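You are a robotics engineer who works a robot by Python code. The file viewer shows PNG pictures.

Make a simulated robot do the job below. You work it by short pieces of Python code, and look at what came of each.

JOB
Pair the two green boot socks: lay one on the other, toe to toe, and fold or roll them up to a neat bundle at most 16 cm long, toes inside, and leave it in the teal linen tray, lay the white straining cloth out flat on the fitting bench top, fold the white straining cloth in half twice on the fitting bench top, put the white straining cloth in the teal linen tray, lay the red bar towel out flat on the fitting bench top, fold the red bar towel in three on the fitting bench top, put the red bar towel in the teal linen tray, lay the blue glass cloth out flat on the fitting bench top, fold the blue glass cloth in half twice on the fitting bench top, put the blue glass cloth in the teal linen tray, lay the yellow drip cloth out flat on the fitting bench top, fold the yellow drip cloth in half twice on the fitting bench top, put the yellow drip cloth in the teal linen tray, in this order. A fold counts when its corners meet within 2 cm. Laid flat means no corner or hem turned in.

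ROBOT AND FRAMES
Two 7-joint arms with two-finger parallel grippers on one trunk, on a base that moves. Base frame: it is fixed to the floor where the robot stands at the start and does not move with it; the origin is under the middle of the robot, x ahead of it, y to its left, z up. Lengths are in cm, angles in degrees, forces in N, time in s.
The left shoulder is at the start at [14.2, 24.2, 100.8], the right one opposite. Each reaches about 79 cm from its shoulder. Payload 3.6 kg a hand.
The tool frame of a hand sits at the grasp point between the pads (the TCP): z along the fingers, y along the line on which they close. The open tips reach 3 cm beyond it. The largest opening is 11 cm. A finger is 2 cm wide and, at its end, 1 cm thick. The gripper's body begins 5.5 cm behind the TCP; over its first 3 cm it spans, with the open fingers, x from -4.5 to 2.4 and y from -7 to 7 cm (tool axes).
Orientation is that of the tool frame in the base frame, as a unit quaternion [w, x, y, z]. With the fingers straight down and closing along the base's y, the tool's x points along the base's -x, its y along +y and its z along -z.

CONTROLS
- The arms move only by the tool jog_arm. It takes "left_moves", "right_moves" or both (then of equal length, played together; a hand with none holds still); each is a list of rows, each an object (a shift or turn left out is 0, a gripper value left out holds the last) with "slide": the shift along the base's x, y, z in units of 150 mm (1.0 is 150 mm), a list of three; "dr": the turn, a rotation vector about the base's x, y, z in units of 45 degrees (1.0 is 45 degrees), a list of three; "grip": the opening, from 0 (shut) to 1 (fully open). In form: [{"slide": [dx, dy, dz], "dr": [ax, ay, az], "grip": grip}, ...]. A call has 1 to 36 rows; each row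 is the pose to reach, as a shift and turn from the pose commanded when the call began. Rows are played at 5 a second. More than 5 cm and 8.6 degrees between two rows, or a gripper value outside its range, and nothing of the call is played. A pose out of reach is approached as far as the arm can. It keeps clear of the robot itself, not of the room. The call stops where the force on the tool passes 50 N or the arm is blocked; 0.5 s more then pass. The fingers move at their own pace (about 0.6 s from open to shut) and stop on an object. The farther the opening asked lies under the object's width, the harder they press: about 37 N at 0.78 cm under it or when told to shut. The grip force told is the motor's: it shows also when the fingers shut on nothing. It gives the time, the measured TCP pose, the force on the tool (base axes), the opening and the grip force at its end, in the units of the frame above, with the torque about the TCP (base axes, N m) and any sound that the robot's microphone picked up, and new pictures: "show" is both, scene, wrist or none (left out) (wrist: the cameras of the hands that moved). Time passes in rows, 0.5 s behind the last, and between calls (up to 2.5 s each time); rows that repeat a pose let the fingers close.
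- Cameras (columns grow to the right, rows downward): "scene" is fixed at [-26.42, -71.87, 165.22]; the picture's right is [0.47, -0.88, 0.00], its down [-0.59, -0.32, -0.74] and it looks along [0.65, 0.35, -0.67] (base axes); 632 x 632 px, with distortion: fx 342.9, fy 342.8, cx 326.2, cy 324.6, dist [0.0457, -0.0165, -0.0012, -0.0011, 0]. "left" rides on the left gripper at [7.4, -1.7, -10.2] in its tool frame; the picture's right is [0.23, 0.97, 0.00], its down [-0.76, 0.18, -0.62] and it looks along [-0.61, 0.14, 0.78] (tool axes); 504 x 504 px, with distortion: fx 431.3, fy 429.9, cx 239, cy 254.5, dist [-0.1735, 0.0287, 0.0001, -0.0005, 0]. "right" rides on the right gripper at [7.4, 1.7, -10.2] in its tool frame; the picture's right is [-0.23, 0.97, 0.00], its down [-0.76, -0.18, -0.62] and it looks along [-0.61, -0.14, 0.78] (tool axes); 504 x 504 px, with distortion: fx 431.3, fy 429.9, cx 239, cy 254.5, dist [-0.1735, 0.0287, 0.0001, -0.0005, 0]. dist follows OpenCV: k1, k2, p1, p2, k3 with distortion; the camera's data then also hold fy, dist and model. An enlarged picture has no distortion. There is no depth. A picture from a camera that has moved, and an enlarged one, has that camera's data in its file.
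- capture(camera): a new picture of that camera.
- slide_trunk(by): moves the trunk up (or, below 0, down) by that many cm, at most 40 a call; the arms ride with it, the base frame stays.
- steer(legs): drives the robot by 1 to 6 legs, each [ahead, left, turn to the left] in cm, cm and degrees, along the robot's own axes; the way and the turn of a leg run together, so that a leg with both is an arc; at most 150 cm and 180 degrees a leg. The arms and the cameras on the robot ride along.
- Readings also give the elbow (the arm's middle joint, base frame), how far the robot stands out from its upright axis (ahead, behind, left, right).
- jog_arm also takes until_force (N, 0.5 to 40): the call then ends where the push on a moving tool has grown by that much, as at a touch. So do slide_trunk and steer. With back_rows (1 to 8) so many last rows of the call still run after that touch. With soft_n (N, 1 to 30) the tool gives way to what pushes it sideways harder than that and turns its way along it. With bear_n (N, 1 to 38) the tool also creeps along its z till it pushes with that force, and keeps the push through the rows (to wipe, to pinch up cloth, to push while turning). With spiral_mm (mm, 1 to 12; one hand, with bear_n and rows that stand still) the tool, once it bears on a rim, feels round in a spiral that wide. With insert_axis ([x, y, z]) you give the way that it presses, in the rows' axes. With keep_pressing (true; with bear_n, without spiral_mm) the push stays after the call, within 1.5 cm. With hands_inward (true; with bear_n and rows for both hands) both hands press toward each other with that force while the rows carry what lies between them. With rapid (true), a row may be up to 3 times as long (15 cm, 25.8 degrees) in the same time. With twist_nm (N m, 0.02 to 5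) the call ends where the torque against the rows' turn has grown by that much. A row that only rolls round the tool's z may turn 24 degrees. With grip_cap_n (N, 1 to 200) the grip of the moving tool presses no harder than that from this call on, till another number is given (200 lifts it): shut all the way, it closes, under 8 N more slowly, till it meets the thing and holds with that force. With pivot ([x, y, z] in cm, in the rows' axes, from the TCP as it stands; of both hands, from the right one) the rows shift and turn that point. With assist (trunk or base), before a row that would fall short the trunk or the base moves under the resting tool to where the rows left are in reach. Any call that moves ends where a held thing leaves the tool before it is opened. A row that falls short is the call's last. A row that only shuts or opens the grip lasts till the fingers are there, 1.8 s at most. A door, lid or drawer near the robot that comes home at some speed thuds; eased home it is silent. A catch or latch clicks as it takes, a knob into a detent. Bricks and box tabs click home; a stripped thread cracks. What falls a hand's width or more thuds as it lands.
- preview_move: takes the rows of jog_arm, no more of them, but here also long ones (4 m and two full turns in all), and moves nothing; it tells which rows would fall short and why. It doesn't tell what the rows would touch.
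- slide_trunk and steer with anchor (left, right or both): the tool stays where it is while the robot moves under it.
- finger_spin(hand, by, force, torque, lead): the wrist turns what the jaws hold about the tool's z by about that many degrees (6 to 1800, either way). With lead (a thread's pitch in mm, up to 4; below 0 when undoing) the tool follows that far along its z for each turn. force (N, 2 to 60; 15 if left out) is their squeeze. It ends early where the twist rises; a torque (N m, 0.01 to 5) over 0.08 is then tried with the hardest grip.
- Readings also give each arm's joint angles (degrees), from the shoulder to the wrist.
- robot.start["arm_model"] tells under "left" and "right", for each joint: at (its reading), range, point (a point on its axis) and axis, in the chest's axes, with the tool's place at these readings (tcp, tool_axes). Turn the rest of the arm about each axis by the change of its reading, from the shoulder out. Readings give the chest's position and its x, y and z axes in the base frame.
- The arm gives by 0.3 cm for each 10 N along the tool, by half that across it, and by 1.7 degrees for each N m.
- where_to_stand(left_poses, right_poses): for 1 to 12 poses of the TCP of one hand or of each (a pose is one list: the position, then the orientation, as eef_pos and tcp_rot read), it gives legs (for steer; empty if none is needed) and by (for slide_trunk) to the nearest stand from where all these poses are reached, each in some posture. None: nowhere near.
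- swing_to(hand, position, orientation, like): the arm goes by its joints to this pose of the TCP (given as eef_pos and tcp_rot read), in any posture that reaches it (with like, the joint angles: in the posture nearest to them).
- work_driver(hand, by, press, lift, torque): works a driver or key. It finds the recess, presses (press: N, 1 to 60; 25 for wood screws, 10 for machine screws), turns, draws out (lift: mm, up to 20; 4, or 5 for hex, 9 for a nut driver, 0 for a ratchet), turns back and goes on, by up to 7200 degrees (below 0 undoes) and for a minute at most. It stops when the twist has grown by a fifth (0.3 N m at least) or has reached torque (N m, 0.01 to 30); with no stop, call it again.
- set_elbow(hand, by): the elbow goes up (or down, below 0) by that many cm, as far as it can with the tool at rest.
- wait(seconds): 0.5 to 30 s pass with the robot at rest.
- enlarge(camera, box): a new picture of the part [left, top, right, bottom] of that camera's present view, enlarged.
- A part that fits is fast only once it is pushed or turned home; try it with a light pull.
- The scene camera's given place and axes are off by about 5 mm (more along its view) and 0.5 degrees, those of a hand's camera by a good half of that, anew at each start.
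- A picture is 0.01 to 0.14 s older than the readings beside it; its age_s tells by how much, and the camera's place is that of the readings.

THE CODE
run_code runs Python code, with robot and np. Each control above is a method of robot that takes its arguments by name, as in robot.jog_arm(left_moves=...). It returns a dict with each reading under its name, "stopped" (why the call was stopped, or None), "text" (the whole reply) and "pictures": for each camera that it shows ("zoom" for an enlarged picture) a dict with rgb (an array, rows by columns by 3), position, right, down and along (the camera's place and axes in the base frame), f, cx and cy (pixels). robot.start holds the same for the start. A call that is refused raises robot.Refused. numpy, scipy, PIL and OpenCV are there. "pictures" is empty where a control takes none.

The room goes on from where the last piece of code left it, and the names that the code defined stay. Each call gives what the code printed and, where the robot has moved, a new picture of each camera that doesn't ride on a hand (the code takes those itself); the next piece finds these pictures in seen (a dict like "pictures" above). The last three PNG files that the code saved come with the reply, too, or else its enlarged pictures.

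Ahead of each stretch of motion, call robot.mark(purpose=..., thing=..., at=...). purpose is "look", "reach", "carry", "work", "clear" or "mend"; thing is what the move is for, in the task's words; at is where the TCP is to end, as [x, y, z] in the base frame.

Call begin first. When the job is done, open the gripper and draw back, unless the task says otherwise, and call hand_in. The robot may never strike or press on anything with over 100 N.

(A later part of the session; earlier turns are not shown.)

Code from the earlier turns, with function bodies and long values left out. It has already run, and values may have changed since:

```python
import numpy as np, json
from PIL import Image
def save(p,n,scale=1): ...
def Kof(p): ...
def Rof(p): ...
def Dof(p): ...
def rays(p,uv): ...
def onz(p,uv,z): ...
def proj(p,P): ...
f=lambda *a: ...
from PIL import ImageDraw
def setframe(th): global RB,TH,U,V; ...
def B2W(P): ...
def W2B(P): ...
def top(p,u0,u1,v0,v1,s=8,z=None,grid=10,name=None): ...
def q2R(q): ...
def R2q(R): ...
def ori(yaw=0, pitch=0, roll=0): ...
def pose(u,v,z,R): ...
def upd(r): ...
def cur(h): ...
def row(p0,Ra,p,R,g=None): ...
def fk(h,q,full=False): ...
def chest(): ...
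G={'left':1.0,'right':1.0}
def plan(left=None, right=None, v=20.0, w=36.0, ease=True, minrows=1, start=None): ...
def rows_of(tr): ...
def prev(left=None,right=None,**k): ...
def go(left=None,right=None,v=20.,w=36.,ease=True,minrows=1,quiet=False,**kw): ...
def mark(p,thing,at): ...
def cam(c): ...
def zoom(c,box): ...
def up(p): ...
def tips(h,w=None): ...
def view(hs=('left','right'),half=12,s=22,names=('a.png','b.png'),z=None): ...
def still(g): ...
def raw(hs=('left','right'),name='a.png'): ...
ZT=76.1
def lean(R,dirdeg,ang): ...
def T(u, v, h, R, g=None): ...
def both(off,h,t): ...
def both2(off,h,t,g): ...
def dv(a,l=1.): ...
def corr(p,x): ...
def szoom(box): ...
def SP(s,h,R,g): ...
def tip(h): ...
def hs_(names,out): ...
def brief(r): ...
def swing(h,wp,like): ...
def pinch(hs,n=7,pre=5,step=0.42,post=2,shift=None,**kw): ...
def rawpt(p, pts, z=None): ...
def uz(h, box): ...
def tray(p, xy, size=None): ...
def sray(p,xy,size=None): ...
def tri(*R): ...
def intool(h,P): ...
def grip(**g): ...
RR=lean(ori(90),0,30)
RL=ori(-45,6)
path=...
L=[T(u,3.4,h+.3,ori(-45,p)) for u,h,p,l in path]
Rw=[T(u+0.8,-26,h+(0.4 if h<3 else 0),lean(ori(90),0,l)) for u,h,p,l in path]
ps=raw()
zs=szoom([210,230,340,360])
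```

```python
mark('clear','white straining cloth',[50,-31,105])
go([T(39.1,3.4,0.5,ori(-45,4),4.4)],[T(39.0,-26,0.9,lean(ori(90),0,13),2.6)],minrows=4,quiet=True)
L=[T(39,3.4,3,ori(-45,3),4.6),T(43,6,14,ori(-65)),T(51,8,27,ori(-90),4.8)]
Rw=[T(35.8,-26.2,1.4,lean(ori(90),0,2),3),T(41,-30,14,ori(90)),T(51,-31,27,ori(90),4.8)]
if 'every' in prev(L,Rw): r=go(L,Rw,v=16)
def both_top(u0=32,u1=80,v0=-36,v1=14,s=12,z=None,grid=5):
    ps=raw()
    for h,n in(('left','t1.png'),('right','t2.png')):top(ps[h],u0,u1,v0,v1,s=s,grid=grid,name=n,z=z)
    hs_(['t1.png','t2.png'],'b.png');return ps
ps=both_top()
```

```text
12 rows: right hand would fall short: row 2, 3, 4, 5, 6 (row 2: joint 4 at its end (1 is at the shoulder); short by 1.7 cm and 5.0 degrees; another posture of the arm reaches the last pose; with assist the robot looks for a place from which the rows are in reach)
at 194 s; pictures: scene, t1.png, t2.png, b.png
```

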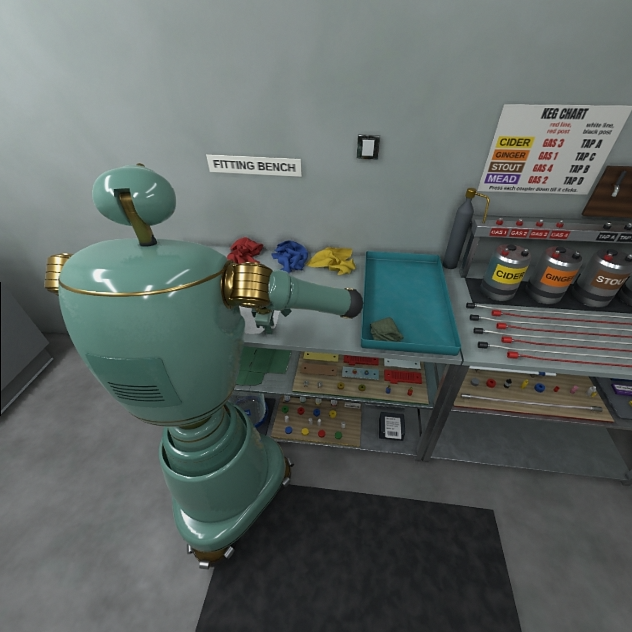

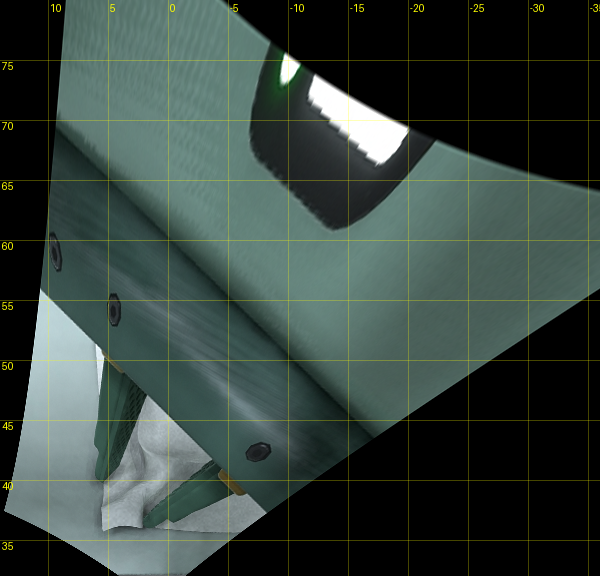

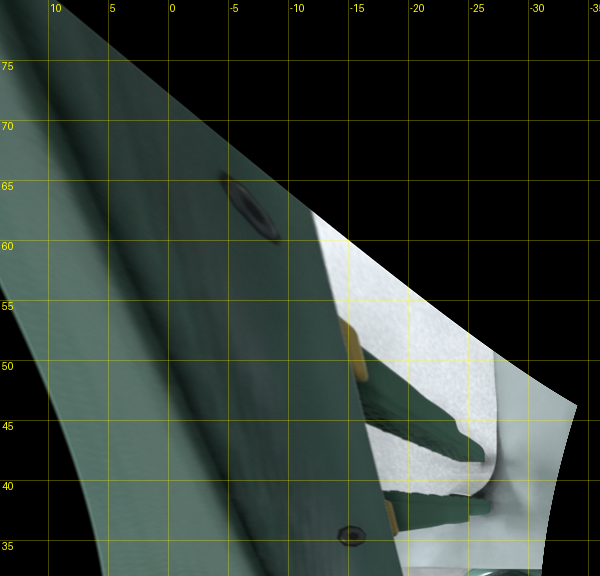

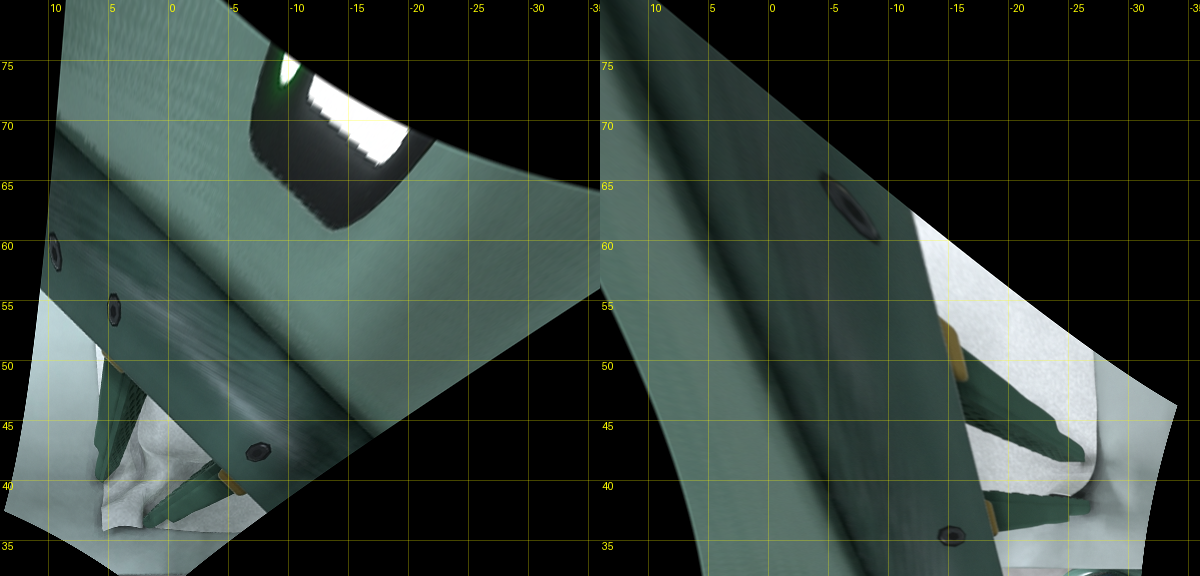

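```python
def both_top(u0=32,u1=80,v0=-36,v1=14,s=12,z=None,grid=5):
    ps={h:cam(h) for h in('left','right')}
    for h,n in(('left','/tmp/t1.png'),('right','/tmp/t2.png')):top(ps[h],u0,u1,v0,v1,s=s,grid=grid,name=n,z=z)
    Image.fromarray(np.hstack([up(ps[h]) for h in ps])).save('a.png')
    hs_(['/tmp/t1.png','/tmp/t2.png'],'b.png');return ps
L=[T(39,3.4,3,ori(-45,3),4.6),T(43,6,14,ori(-65)),T(51,8,27,ori(-90),4.8)]
for bl in(10,15,20):
    Rw=[T(35.8,-26.2,1.5,lean(ori(90),180,bl),3),T(41,-30,14,lean(ori(90),180,bl*0.7)),T(51,-31,27,ori(90),4.8)]
    if 'every' in prev(L,Rw): r=go(L,Rw,v=16);break
ps=both_top()
```

```text
13 rows: every row is in reach
l tip=[51.09  8.26 27.38] F=[ 0.  -0.2 -1.6] w=4.71 gf=0 q=[114, 38, -79, 114, 154, -132, 37] elb=[ 41.  32. 119.]
r tip=[ 50.58 -31.09  27.37] F=[ 0.7 -0.7 -0.2] w=4.80 gf=0 q=[107, 56, -71, 119, 154, -135, 26] elb=[ 34. -58. 115.]
t=198.2 stopped=None chest=[ 15.   -6.6 113.2] []
at 198 s; pictures: scene, t2.png, a.png, b.png
```

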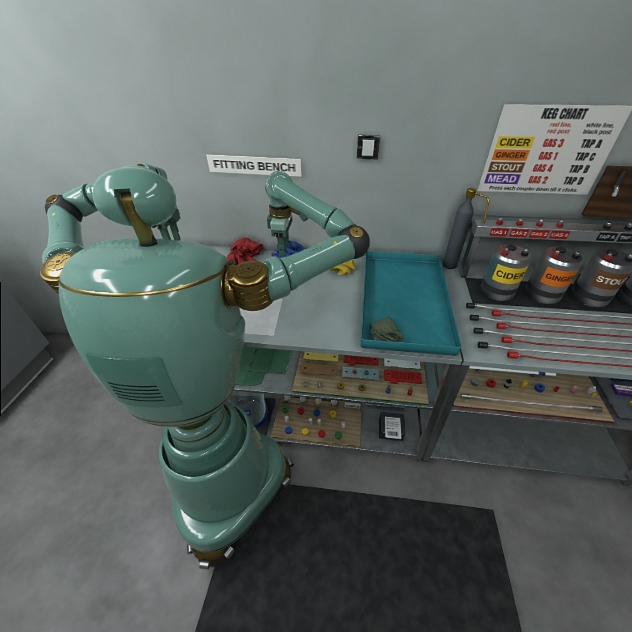

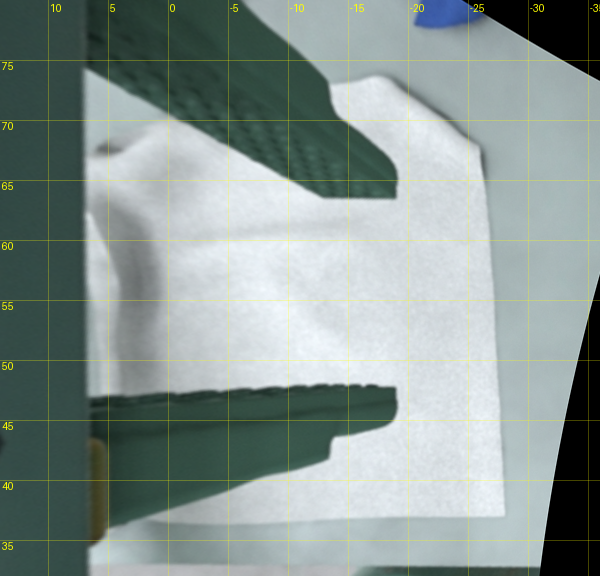

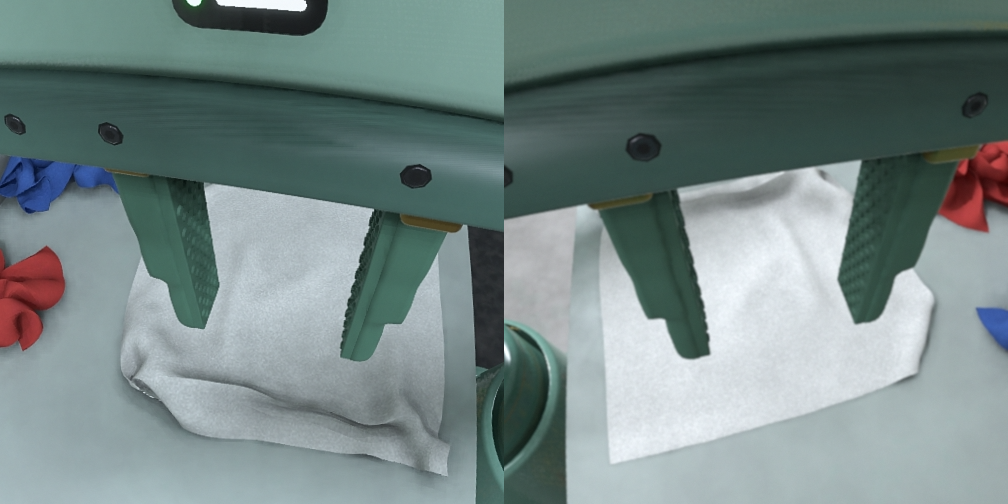

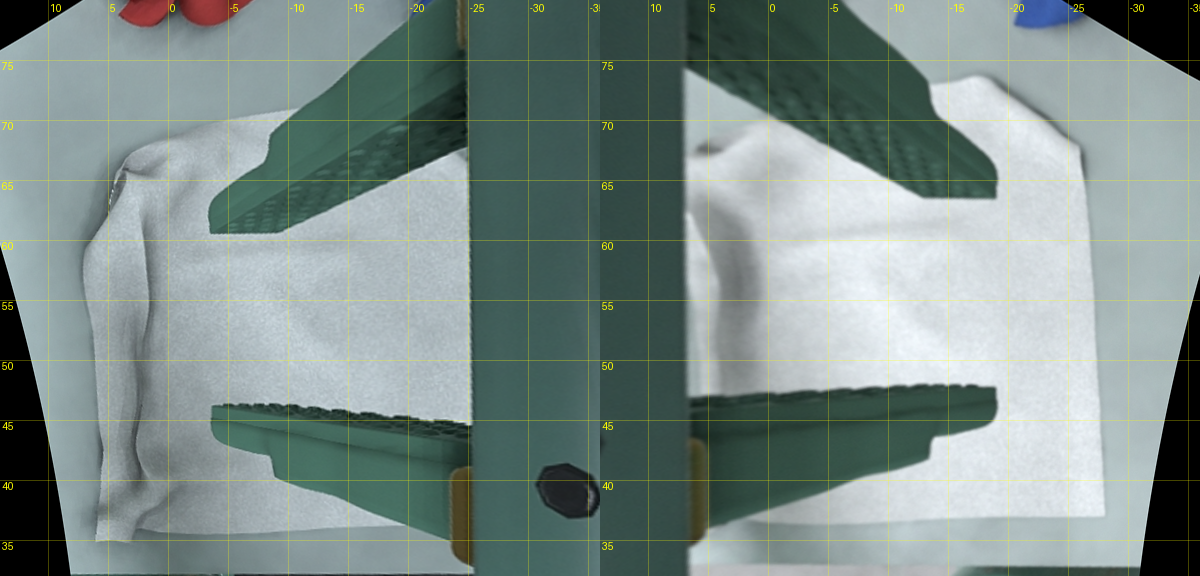

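```python
psW1=ps
mark('mend','white straining cloth near corners',T(39.8,-25.8,0.2,ori(90))[0])
L=[T(41,5,10,ori(-90),4.4),T(38.6,3.8,3,ori(-90),4.4)];Rw=[T(42,-27,10,ori(90),4.4),T(39.9,-25.8,3,ori(90),4.4)]
if 'every' in prev(L,Rw): r=go(L,Rw,v=18)
def view(hs=('left','right'),half=8,s=30,z=None,extra=None):
    ps={h:cam(h) for h in hs};ims=[]
    for h in hs:
        c=tip(h);u0,v0=np.floor(c[0]-half),np.floor(c[1]-half)
        top(ps[h],u0,u0+2*half,v0,v0+2*half,s=s,grid=2,name='/tmp/t.png',z=z);I=Image.open('/tmp/t.png').convert('RGB');d=ImageDraw.Draw(I)
        Tt=[W2B(t) for t in tips(h)]
        xy=lambda t:((v0+2*half-t[1])*s,(u0+2*half-t[0])*s)
        d.line([xy(Tt[0]),xy(Tt[1])],fill=(255,0,255),width=2);d.line([xy(Tt[2]),xy(Tt[3])],fill=(255,0,255),width=2)
        ims.append(np.array(I))
    Image.fromarray(np.hstack([up(ps[h]) for h in hs])).save('a.png');Image.fromarray(np.hstack(ims)).save('b.png')
    return ps
ps=view()
for h in ps: print(h,(503-proj(ps[h],tips(h))).round(0).tolist())
```

```text
8 rows: every row is in reach
l tip=[38.29  3.72  2.81] F=[-0.1  0.  -0.5] w=4.40 gf=0 q=[74, 34, -90, 136, 103, -120, 52] elb=[ 39.  30. 100.]
r tip=[ 40.09 -25.85   3.2 ] F=[-0.5  0.3  0.3] w=4.39 gf=0 q=[64, 53, -78, 139, 98, -113, 29] elb=[ 32. -57. 100.]
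t=201.1 stopped=None chest=[ 15.   -6.5 113.2] []
left [[329.0, 303.0], [320.0, 354.0], [211.0, 280.0], [193.0, 327.0]]
right [[314.0, 280.0], [331.0, 325.0], [198.0, 302.0], [206.0, 352.0]]
at 201 s; pictures: scene, t.png, a.png, b.png
```

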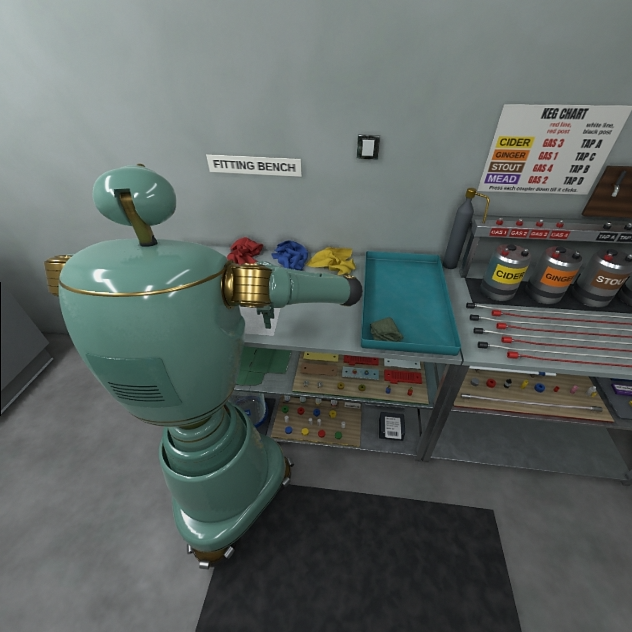

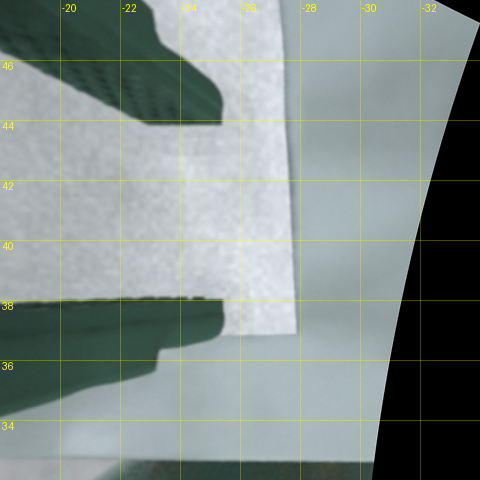

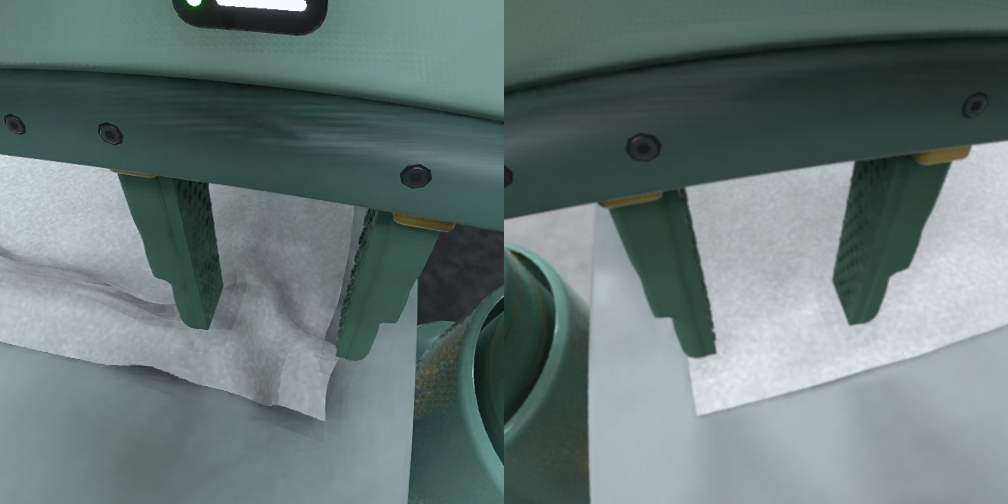

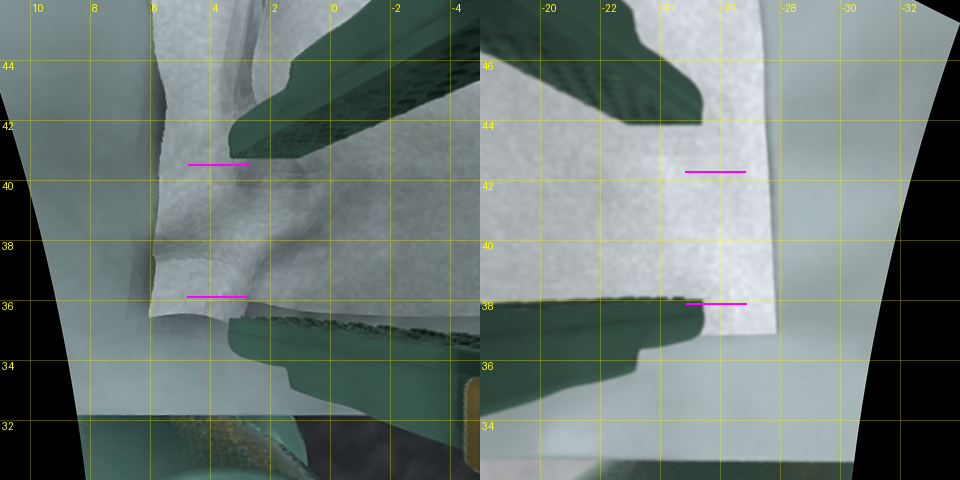

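```python
CC={'left':np.array([-0.05,0.5,0]),'right':np.array([0,0.33,0])}
def fixp(c,p):
    if c=='scene':return p
    p=dict(p);p['position']=np.array(p['position'],float)+cur(c)[1].apply(CC[c]);return p
def cam(c): return fixp(c,robot.capture(camera=c)['pictures'][c])
def zoom(c,box): return fixp(c,robot.enlarge(camera=c,box=[int(b) for b in box])['pictures']['zoom'])
def pinch(hs,n=7,pre=4,step=0.35,post=3,shift=None,**kw):
    N=int(np.ceil(max(G[h] for h in hs)*11/step));mv={}
    for h in hs:
        s=B2W(list((shift or {}).get(h,(0,0)))+[0])/15
        if np.linalg.norm(s)<1e-6: s=cur(h)[1].apply([0.12,0,0])*[1,1,0]/15
        mk=lambda f,g:{'slide':[float(a) for a in s*f],'dr':[0,0,0],'grip':float(max(0,g))}
        mv[h+'_moves']=[mk(0,G[h])]*pre+[mk((i+1)/N,G[h]*(1-(i+1)/N)) for i in range(N)]+[mk(1,0)]*post
    r=upd(robot.jog_arm(**mv,bear_n=n,**kw))
    for h in hs:G[h]=0. if r[h+'_gripper_width']<1.6 else r[h+'_gripper_width']/11
    brief(r);return r
go([T(39.0,3.7,0.7,ori(-90))],[T(39.5,-25.7,0.7,ori(90))],v=8,minrows=2,quiet=True)
r=pinch(('left','right'))
ps=raw()
```

```text
l tip=[39.05  3.71 -0.03] F=[1.3 0.5 0.9] w=0.46 gf=0 q=[69, 35, -89, 133, 97, -119, 46] elb=[38. 30. 97.]
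r tip=[ 39.49 -25.62   0.15] F=[-0.6 -0.1 -0.5] w=0.41 gf=0 q=[59, 51, -79, 137, 91, -112, 28] elb=[ 31. -56.  98.]
t=208.2 stopped=stopped in row 16 (left hand): the held thing left the tool; the commanded pose is now the measured one chest=[ 14.9  -6.5 113.2] ['stopped in row 16 (left hand): the held thing left the tool; the commanded pose is now the measured one']
at 208 s; pictures: scene, a.png
```

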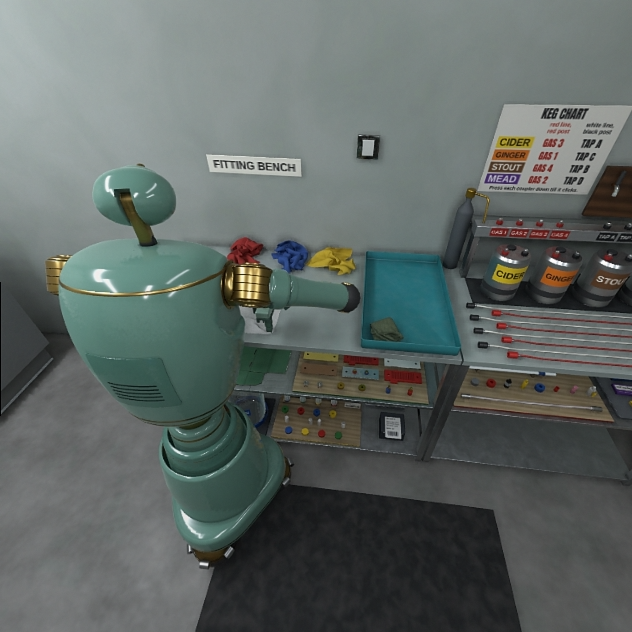

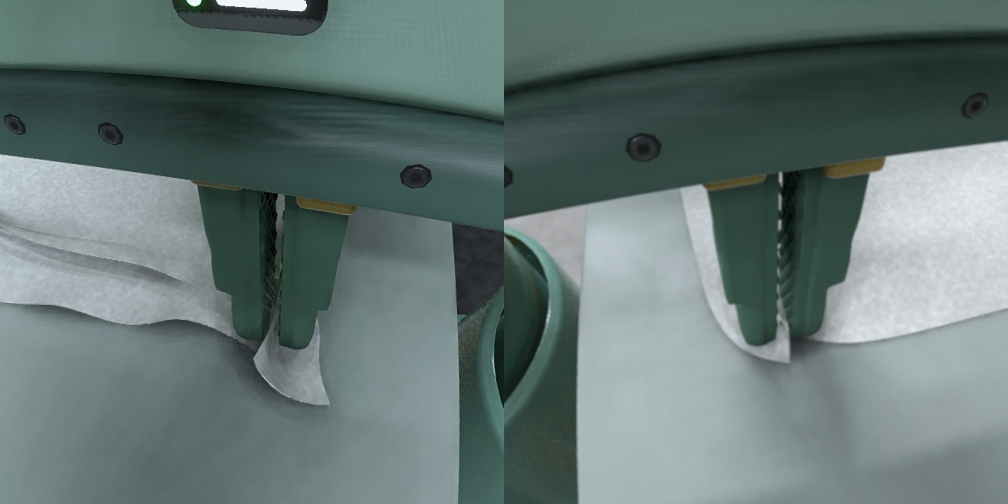

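```python
r=upd(robot.jog_arm(left_moves=[still(0)]*3,right_moves=[still(0)]*3,bear_n=5));brief(r)
ps=raw()
```

```text
l tip=[39.09  3.77 -0.02] F=[-0.3  0.2  5.2] w=0.20 gf=36 q=[69, 35, -89, 133, 97, -119, 46] elb=[38. 30. 97.]
r tip=[ 39.44 -25.54   0.23] F=[-0.2  0.8  4.5] w=0.16 gf=37 q=[58, 52, -78, 137, 90, -111, 27] elb=[ 31. -56.  98.]
t=210.5 stopped=None chest=[ 14.9  -6.6 113.1] ['left_mean force: [0.0, -0.37, 5.39]', 'right_mean force: [-0.47, 0.12, 5.78]']
at 211 s; pictures: scene, a.png
```

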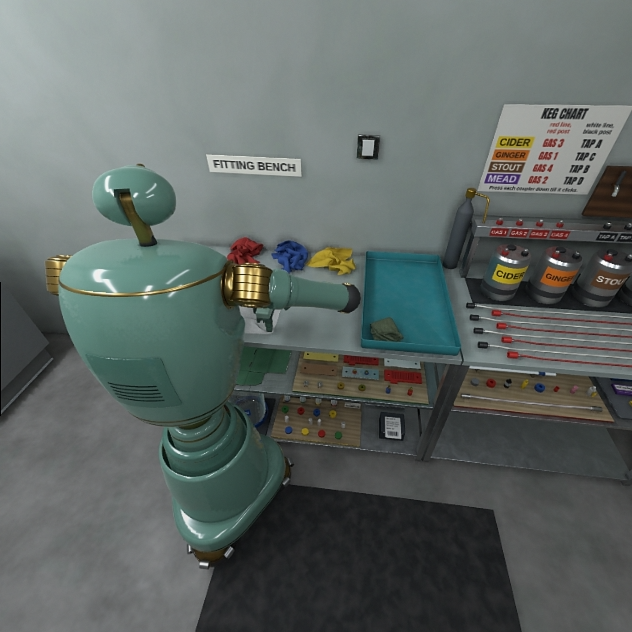

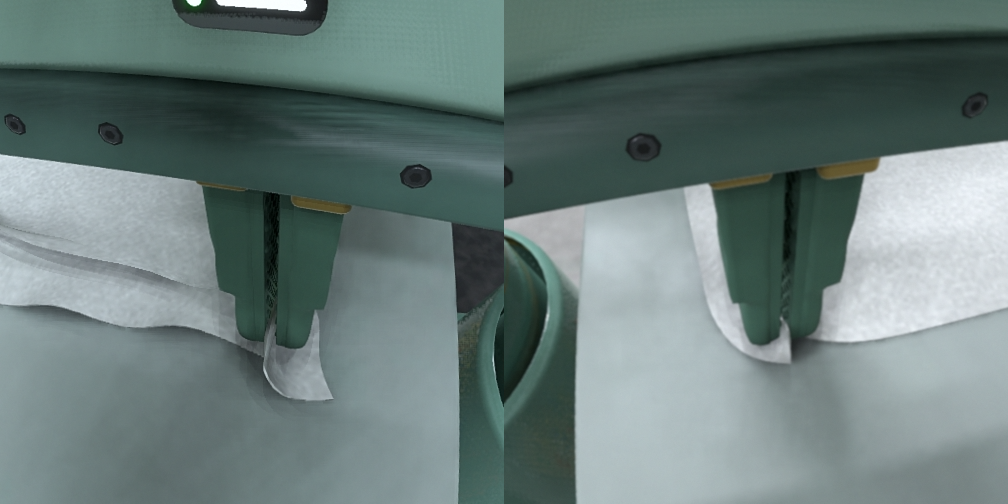

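```python
def LR(u,h,l,bias=0,vl=3.9,vr=-25.6,du=0.4): return T(u,vl,h,lean(ori(-90-bias),0,l)),T(u+du,vr,h,lean(ori(90+bias),0,l))
def path2(P,**k):
    W=[LR(*p,**k) for p in P];return [a for a,b in W],[b for a,b in W]
L,Rw=path2([(41,6,0),(52,21,8),(64,33,15),(69,37.5,18)])
mark('mend','lay the white straining cloth flat',Rw[-1][0])
if 'every' in prev(L,Rw): r=go(L,Rw,v=14)
robot.wait(seconds=1)
ps=raw();zs=szoom([190,165,300,275]);save(zs,'c.png',1.3)
```

```text
13 rows: every row is in reach
l tip=[69.02  3.93 37.24] F=[ 0.  -0.4  0.7] w=0.20 gf=37 q=[117, 16, -69, 70, 132, -140, 16] elb=[ 45.  20. 121.]
r tip=[ 69.6  -25.82  37.26] F=[-0.1  0.  -0.8] w=0.16 gf=37 q=[112, 28, -64, 76, 132, -140, 9] elb=[ 43. -46. 119.]
t=215.4 stopped=None chest=[ 15.   -6.5 113. ] []
at 217 s; pictures: scene, a.png, c.png
```

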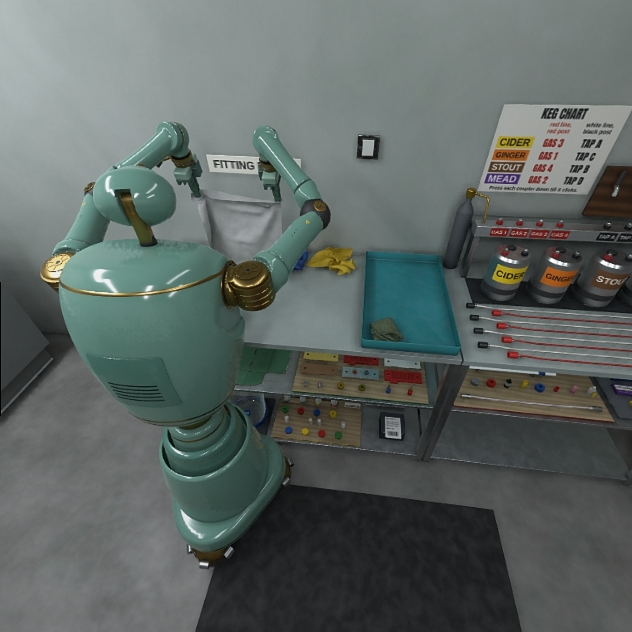

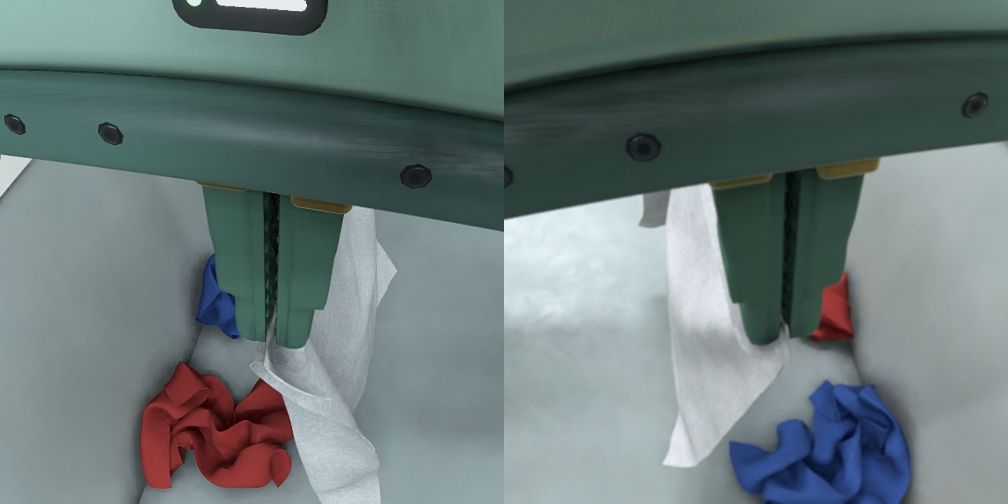

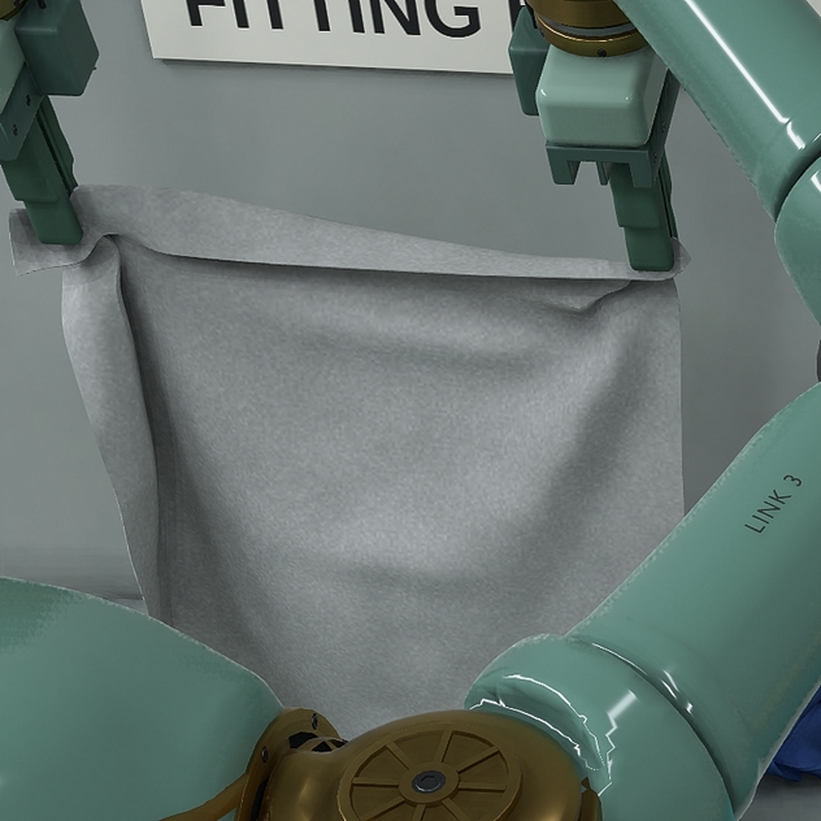

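```python
print(tri(tray(ps['left'],(397,271)),tray(ps['right'],(159,465))))
for xy in((136,225),(162,224)):
    o,d=tray(ps['right'],xy);print([(o+d*((ZT+h-o[2])/d[2])).round(1).tolist() for h in(5,8)])
o,d=tray(ps['right'],(194,466));print([(o+d*((ZT+h-o[2])/d[2])).round(1).tolist() for h in(5,8)])
Image.fromarray(np.hstack([up(uz('right',[100,180,424,504])),up(uz('left',[200,200,504,504]))])).save('a.png')
for u0 in(36,33,30):
    L,Rw=path2([(52,37,5),(u0,35,-8),(u0+3,30,-8),(50,17,-8),(68,1,-5)]);prev(L,Rw)
```

```text
(array([ 68.73, -23.3 ,   4.63]), [0.34, 0.34])
[[68.7, 8.3, 81.1], [68.4, 5.4, 84.1]]
[[72.4, 8.6, 81.1], [71.8, 5.8, 84.1]]
[[72.4, -23.9, 81.1], [71.8, -24.5, 84.1]]
23 rows: left hand would fall short: row 7, 8, 9, 10, 11 (row 7: joint 5 at its end (1 is at the shoulder); short by 3.8 cm and 3.0 degrees; another posture of the arm reaches the last pose; with assist the robot looks for a place from which the rows are in reach)
right hand would fall short: row 7, 8, 9, 10, 11 (row 7: joint 5 at its end (1 is at the shoulder); short by 3.7 cm and 2.0 degrees; another posture of the arm reaches the last pose; with assist the robot looks for a place from which the rows are in reach)
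24 rows: left hand would fall short: row 7, 8, 9, 10, 11, 12 (row 7: joint 5 at its end (1 is at the shoulder); short by 3.8 cm and 2.0 degrees; another posture of the arm reaches the last pose; with assist the robot looks for a place from which the rows are in reach)
right hand would fall short: row 7, 8, 9, 10, 11 (row 7: joint 5 at its end (1 is at the shoulder); short by 3.7 cm and 2.0 degrees; another posture of the arm reaches the last pose; with assist the robot looks for a place from which the rows are in reach)
26 rows: left hand would fall short: row 7, 8, 9, 10, 11, 12, 13 (row 7: joint 5 at its end (1 is at the shoulder); short by 2.4 cm and 1.0 degrees; another posture of the arm reaches the last pose; with assist the robot looks for a place from which the rows are in reach)
right hand would fall short: row 7, 8, 9, 10, 11, 12, 13 (row 7: joint 5 at its end (1 is at the shoulder); short by 2.5 cm and 1.0 degrees; another posture of the arm reaches the last pose; with assist the robot looks for a place from which the rows are in reach)
at 217 s; pictures: scene, a.png
```

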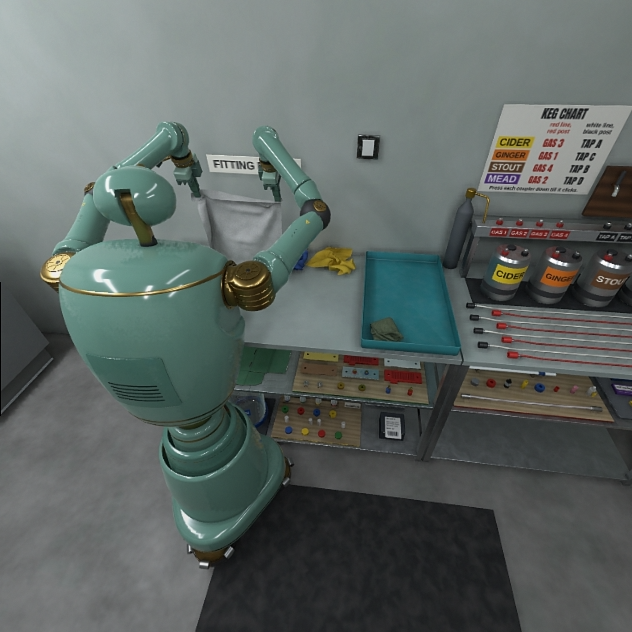

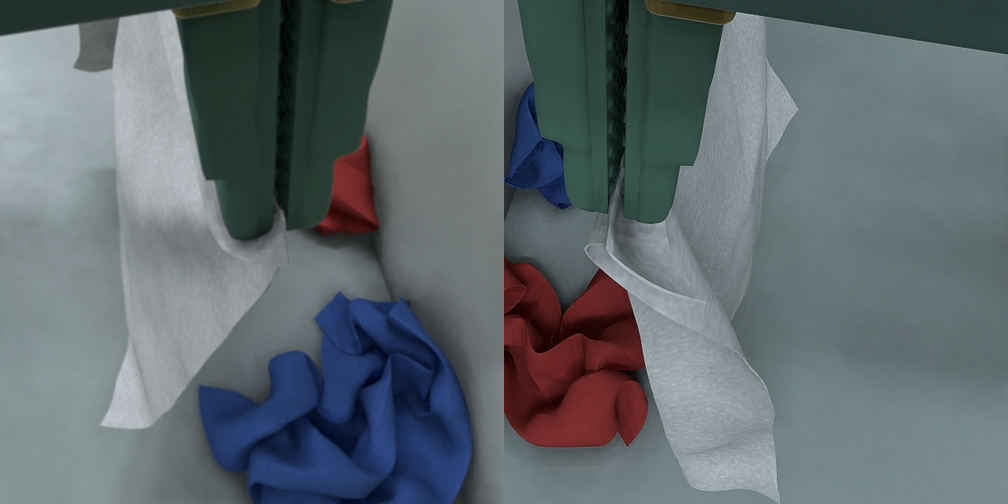

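```python
mark('mend','lay the white straining cloth flat',LR(32,33,0)[1][0])
r=upd(robot.slide_trunk(by=20,anchor='both'));brief(r);print(r['stands out'])
for u0 in(34,31,29):
    L,Rw=path2([(52,37,5),(u0+1,36,-6),(u0,30,-8),(u0+8,25,-8),(50,17,-4)]);prev(L,Rw)
```

```text
l tip=[69.03  3.86 37.23] F=[ 0.6 -0.4 -0.1] w=0.20 gf=37 q=[82, 14, -66, 69, 96, -116, -3] elb=[ 40.  20. 128.]
r tip=[ 69.48 -25.95  37.15] F=[ 0.1 -0.3 -0.1] w=0.16 gf=37 q=[77, 26, -58, 74, 95, -114, -14] elb=[ 38. -45. 126.]
t=220.5 stopped=None chest=[  9.7  -5.9 133.2] []
[66.7, 32.0, 40.6, 40.1]
17 rows: every row is in reach
19 rows: every row is in reach
19 rows: every row is in reach
at 221 s; pictures: scene
```

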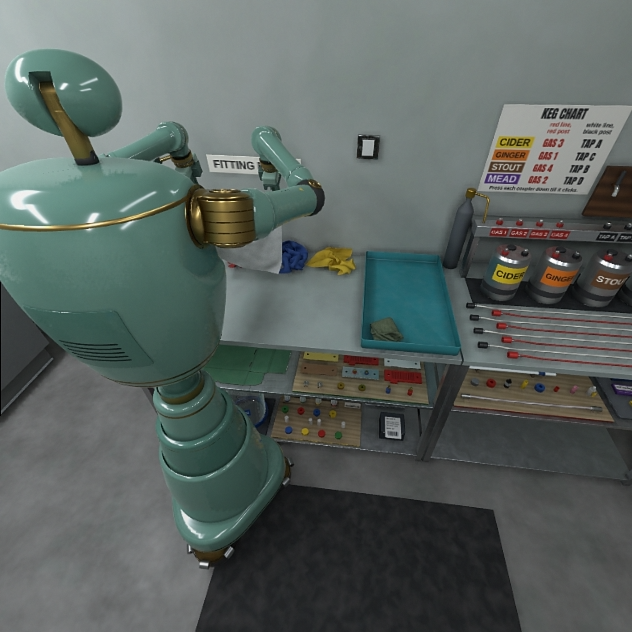

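```python
L,Rw=path2([(52,37,5),(33,36.5,-6),(29.8,33,-8),(29.8,26,-8),(38,19,-8),(48,12,-8),(56,8,-6)])
if 'every' in prev(L,Rw): r=go(L,Rw,v=14)
p1=raw(name='b.png');zs=szoom([205,250,315,360]);save(zs,'c.png',1.3)
```

```text
21 rows: every row is in reach
l tip=[56.23  3.79  8.29] F=[-0.8 -0.   0.3] w=0.20 gf=36 q=[57, 12, -74, 57, 89, -98, -16] elb=[ 35.  18. 115.]
r tip=[ 56.36 -25.17   8.17] F=[0.  0.1 0. ] w=0.16 gf=37 q=[54, 22, -70, 61, 89, -95, -26] elb=[ 33. -43. 115.]
t=227.3 stopped=None chest=[  9.6  -6.  133.2] []
at 228 s; pictures: scene, b.png, c.png
```

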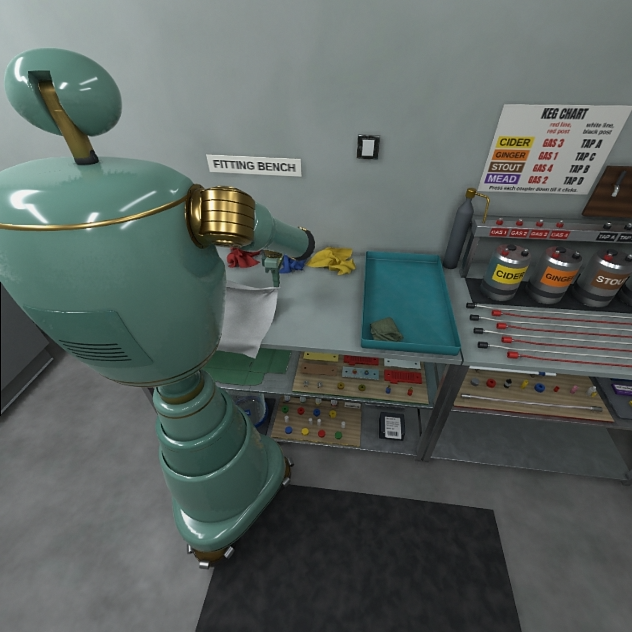

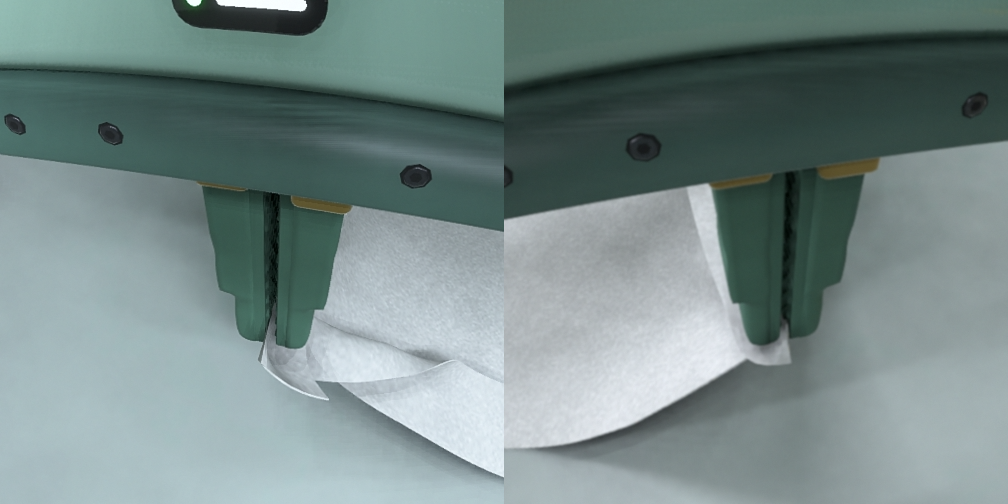

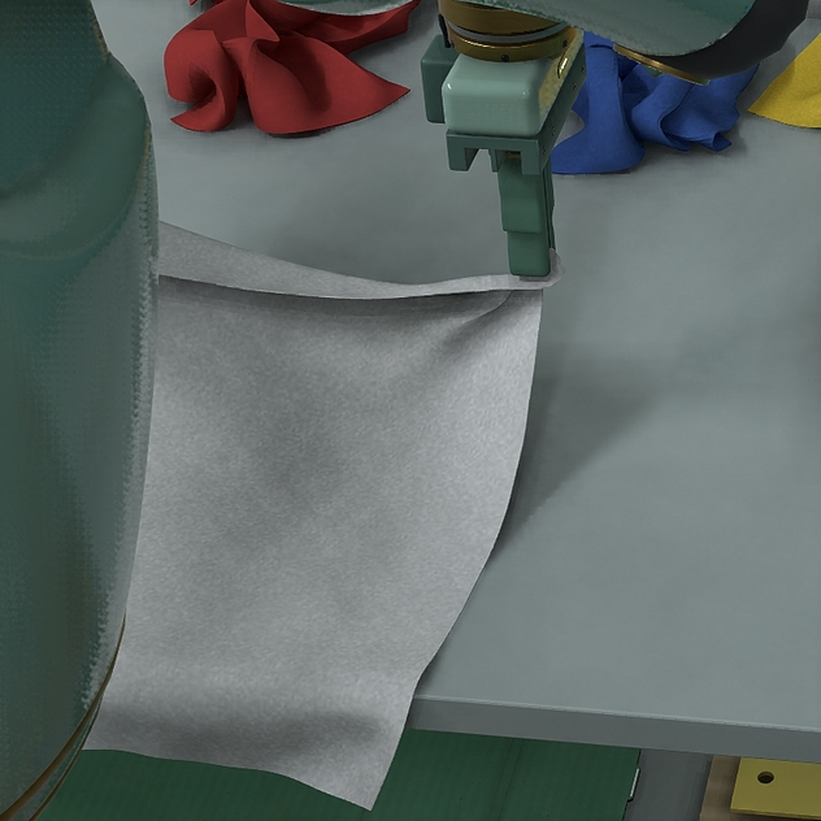

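```python
mark('work','lay the white straining cloth flat',LR(67.7,1,-12)[1][0])
r=upd(robot.slide_trunk(by=-21,anchor='both'));brief(r)
L,Rw=path2([(62,4,-10),(67.7,0.9,-12)],du=0.2)
if 'every' in prev(L,Rw): r=go(L,Rw,v=9)
ps=raw()
```

```text
l tip=[56.14  3.94  8.4 ] F=[ 0.1  0.2 -0.4] w=0.20 gf=37 q=[86, 28, -77, 99, 125, -125, 23] elb=[ 43.  27. 104.]
r tip=[ 56.47 -25.21   8.42] F=[ 0.  0. -1.] w=0.16 gf=36 q=[80, 39, -69, 102, 123, -126, 14] elb=[ 40. -51. 102.]
t=231.4 stopped=None chest=[ 15.5  -6.5 112.1] []
5 rows: every row is in reach
l tip=[67.84  3.85  0.66] F=[-0.3  0.1  0.5] w=0.20 gf=37 q=[83, 5, -69, 40, 109, -121, -16] elb=[ 45.  15. 102.]
r tip=[ 68.09 -25.58   0.98] F=[-0.2  0.4 -0.4] w=0.16 gf=36 q=[80, 15, -64, 48, 109, -121, -21] elb=[ 44. -40. 100.]
t=234.6 stopped=None chest=[ 15.5  -6.6 112.1] []
at 235 s; pictures: scene, a.png
```

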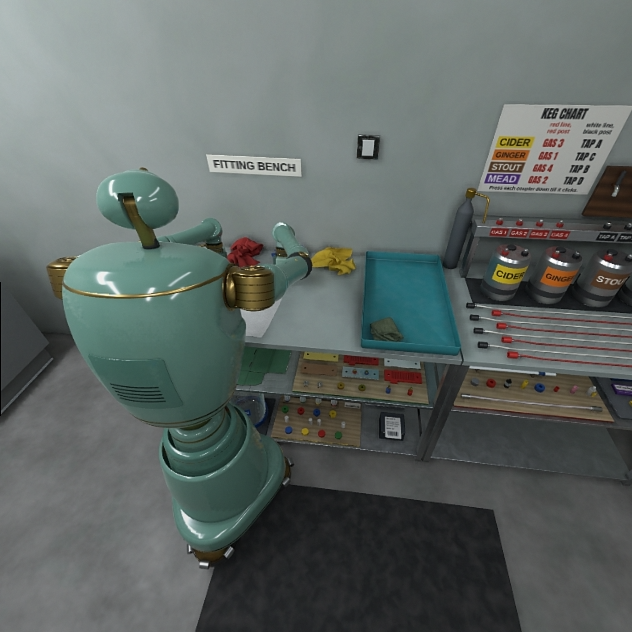

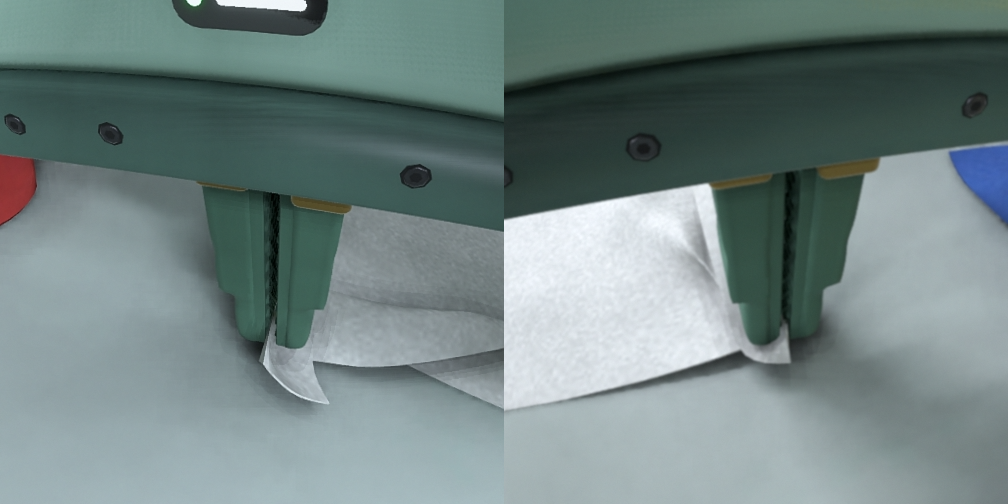

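```python
def S2(u,h,l,g,dh=0.15): return T(u,3.85,h,lean(ori(-90),0,l),g),T(u+0.2,-25.6,h+dh,lean(ori(90),0,l),g)
a,b=S2(67.4,1.3,2,4.6);go([a],[b],minrows=4,quiet=True)
W=[S2(67.4,0.9,10,4.6),S2(71,0.9,10,4.6),S2(74.6,0.9,11,4.6)]
L,Rw=[a for a,b in W],[b for a,b in W]
if 'every' in prev(L,Rw): r=go(L,Rw,v=5)
p1=raw(name='c.png')
mark('clear','white straining cloth',T(53,-31,26,ori(90))[0])
L=[T(74,4,5,lean(ori(-90),0,10)),T(64,6,17,ori(-90)),T(53,8,26,ori(-90),4.6)];Rw=[T(74,-26,5,lean(ori(90),0,10)),T(64,-29,17,ori(90)),T(53,-31,26,ori(90),4.6)]
if 'every' in prev(L,Rw): r=go(L,Rw,v=18)
ps=both_top()
```

```text
4 rows: every row is in reach
l tip=[74.64  3.73  1.01] F=[-0.3  0.4  0.5] w=4.59 gf=0 q=[81, 10, -69, 53, 84, -99, -20] elb=[ 45.  17. 101.]
r tip=[ 74.88 -25.57   1.26] F=[-0.  -0.3 -0.6] w=4.56 gf=0 q=[77, 19, -62, 58, 84, -97, -28] elb=[ 43. -41.  99.]
t=239.2 stopped=None chest=[ 15.5  -6.5 112.1] []
10 rows: every row is in reach
l tip=[52.96  7.85 25.92] F=[-0.4 -0.9 -0.3] w=4.59 gf=0 q=[115, 37, -80, 110, 152, -131, 33] elb=[ 41.  31. 118.]
r tip=[ 52.77 -30.93  26.04] F=[-0.6  1.  -0.3] w=4.56 gf=0 q=[109, 54, -74, 114, 152, -134, 23] elb=[ 36. -57. 114.]
t=242.6 stopped=None chest=[ 15.5  -6.6 112.1] []
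at 243 s; pictures: scene, t2.png, a.png, b.png
```

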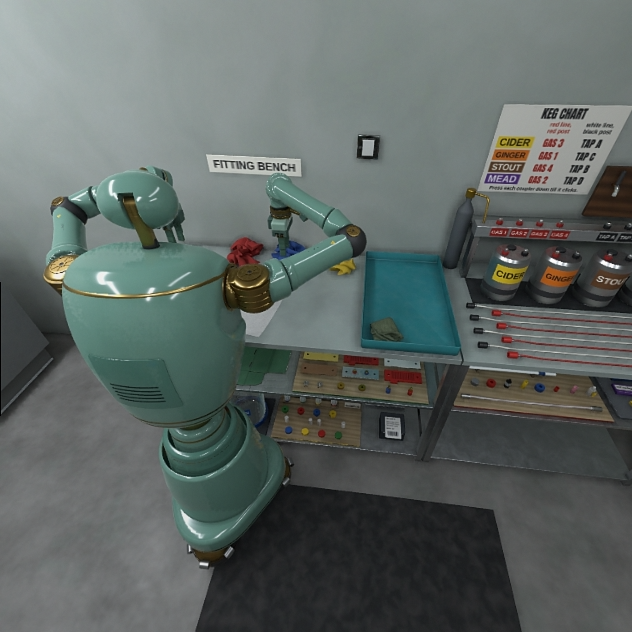

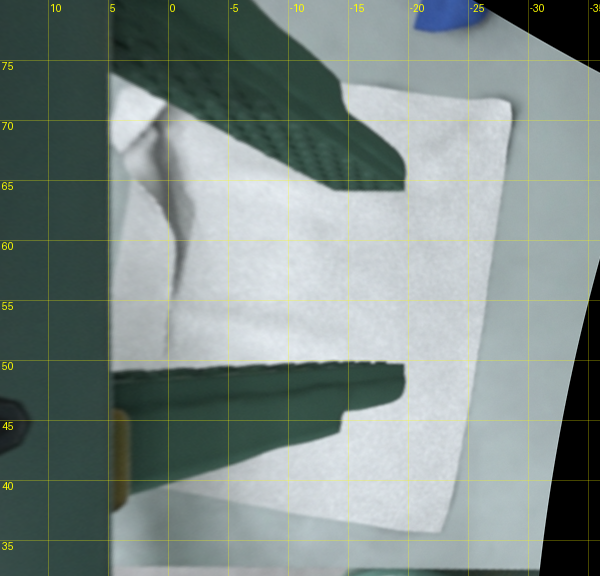

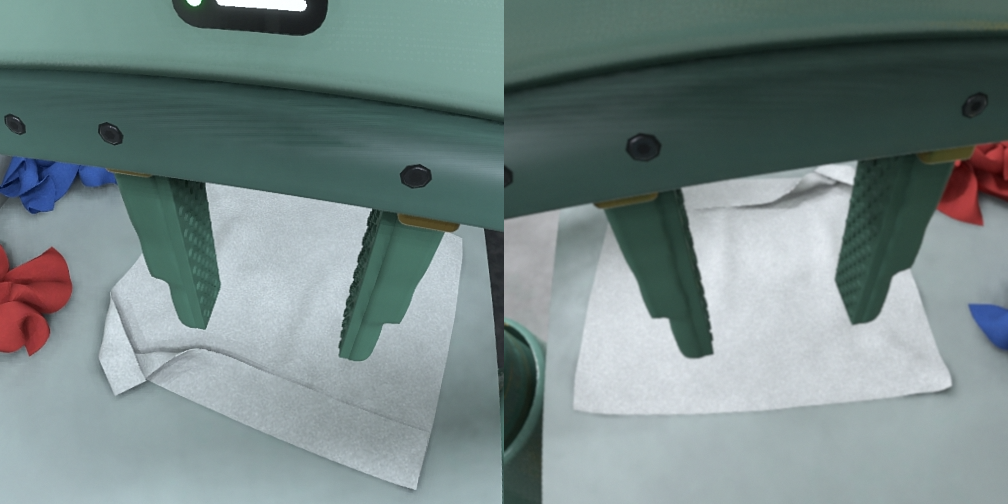

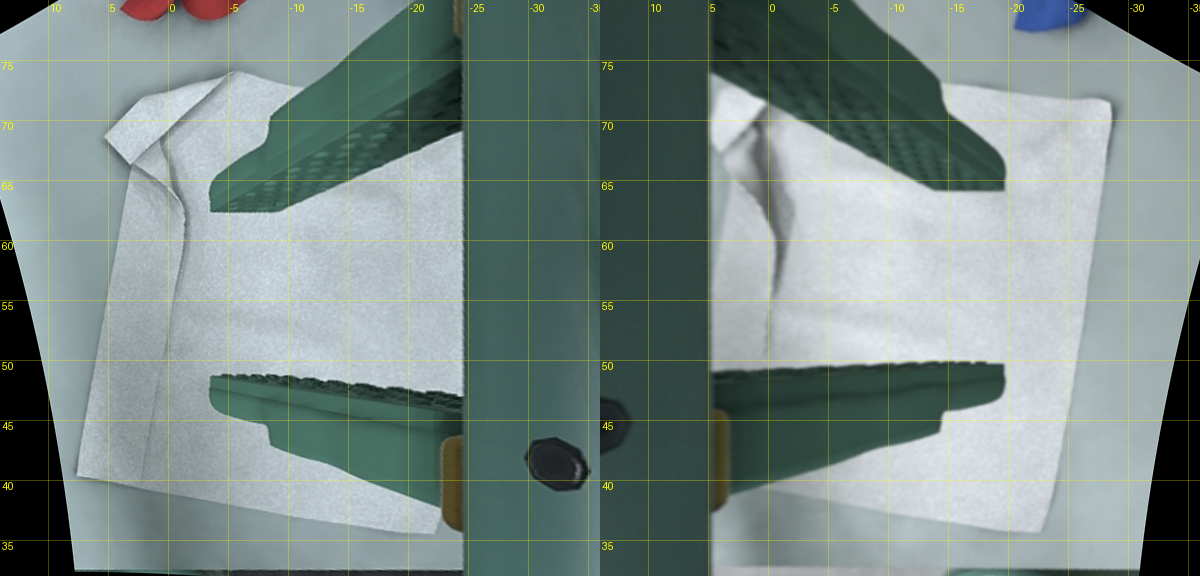

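```python
z=uz('left',[80,250,260,430]);Image.fromarray(up(z)).resize((900,900),Image.LANCZOS).save('a.png')
top(z,56,78,-8,10,s=40,grid=2,name='b.png');
```

```text
at 243 s; pictures: a.png, b.png
```

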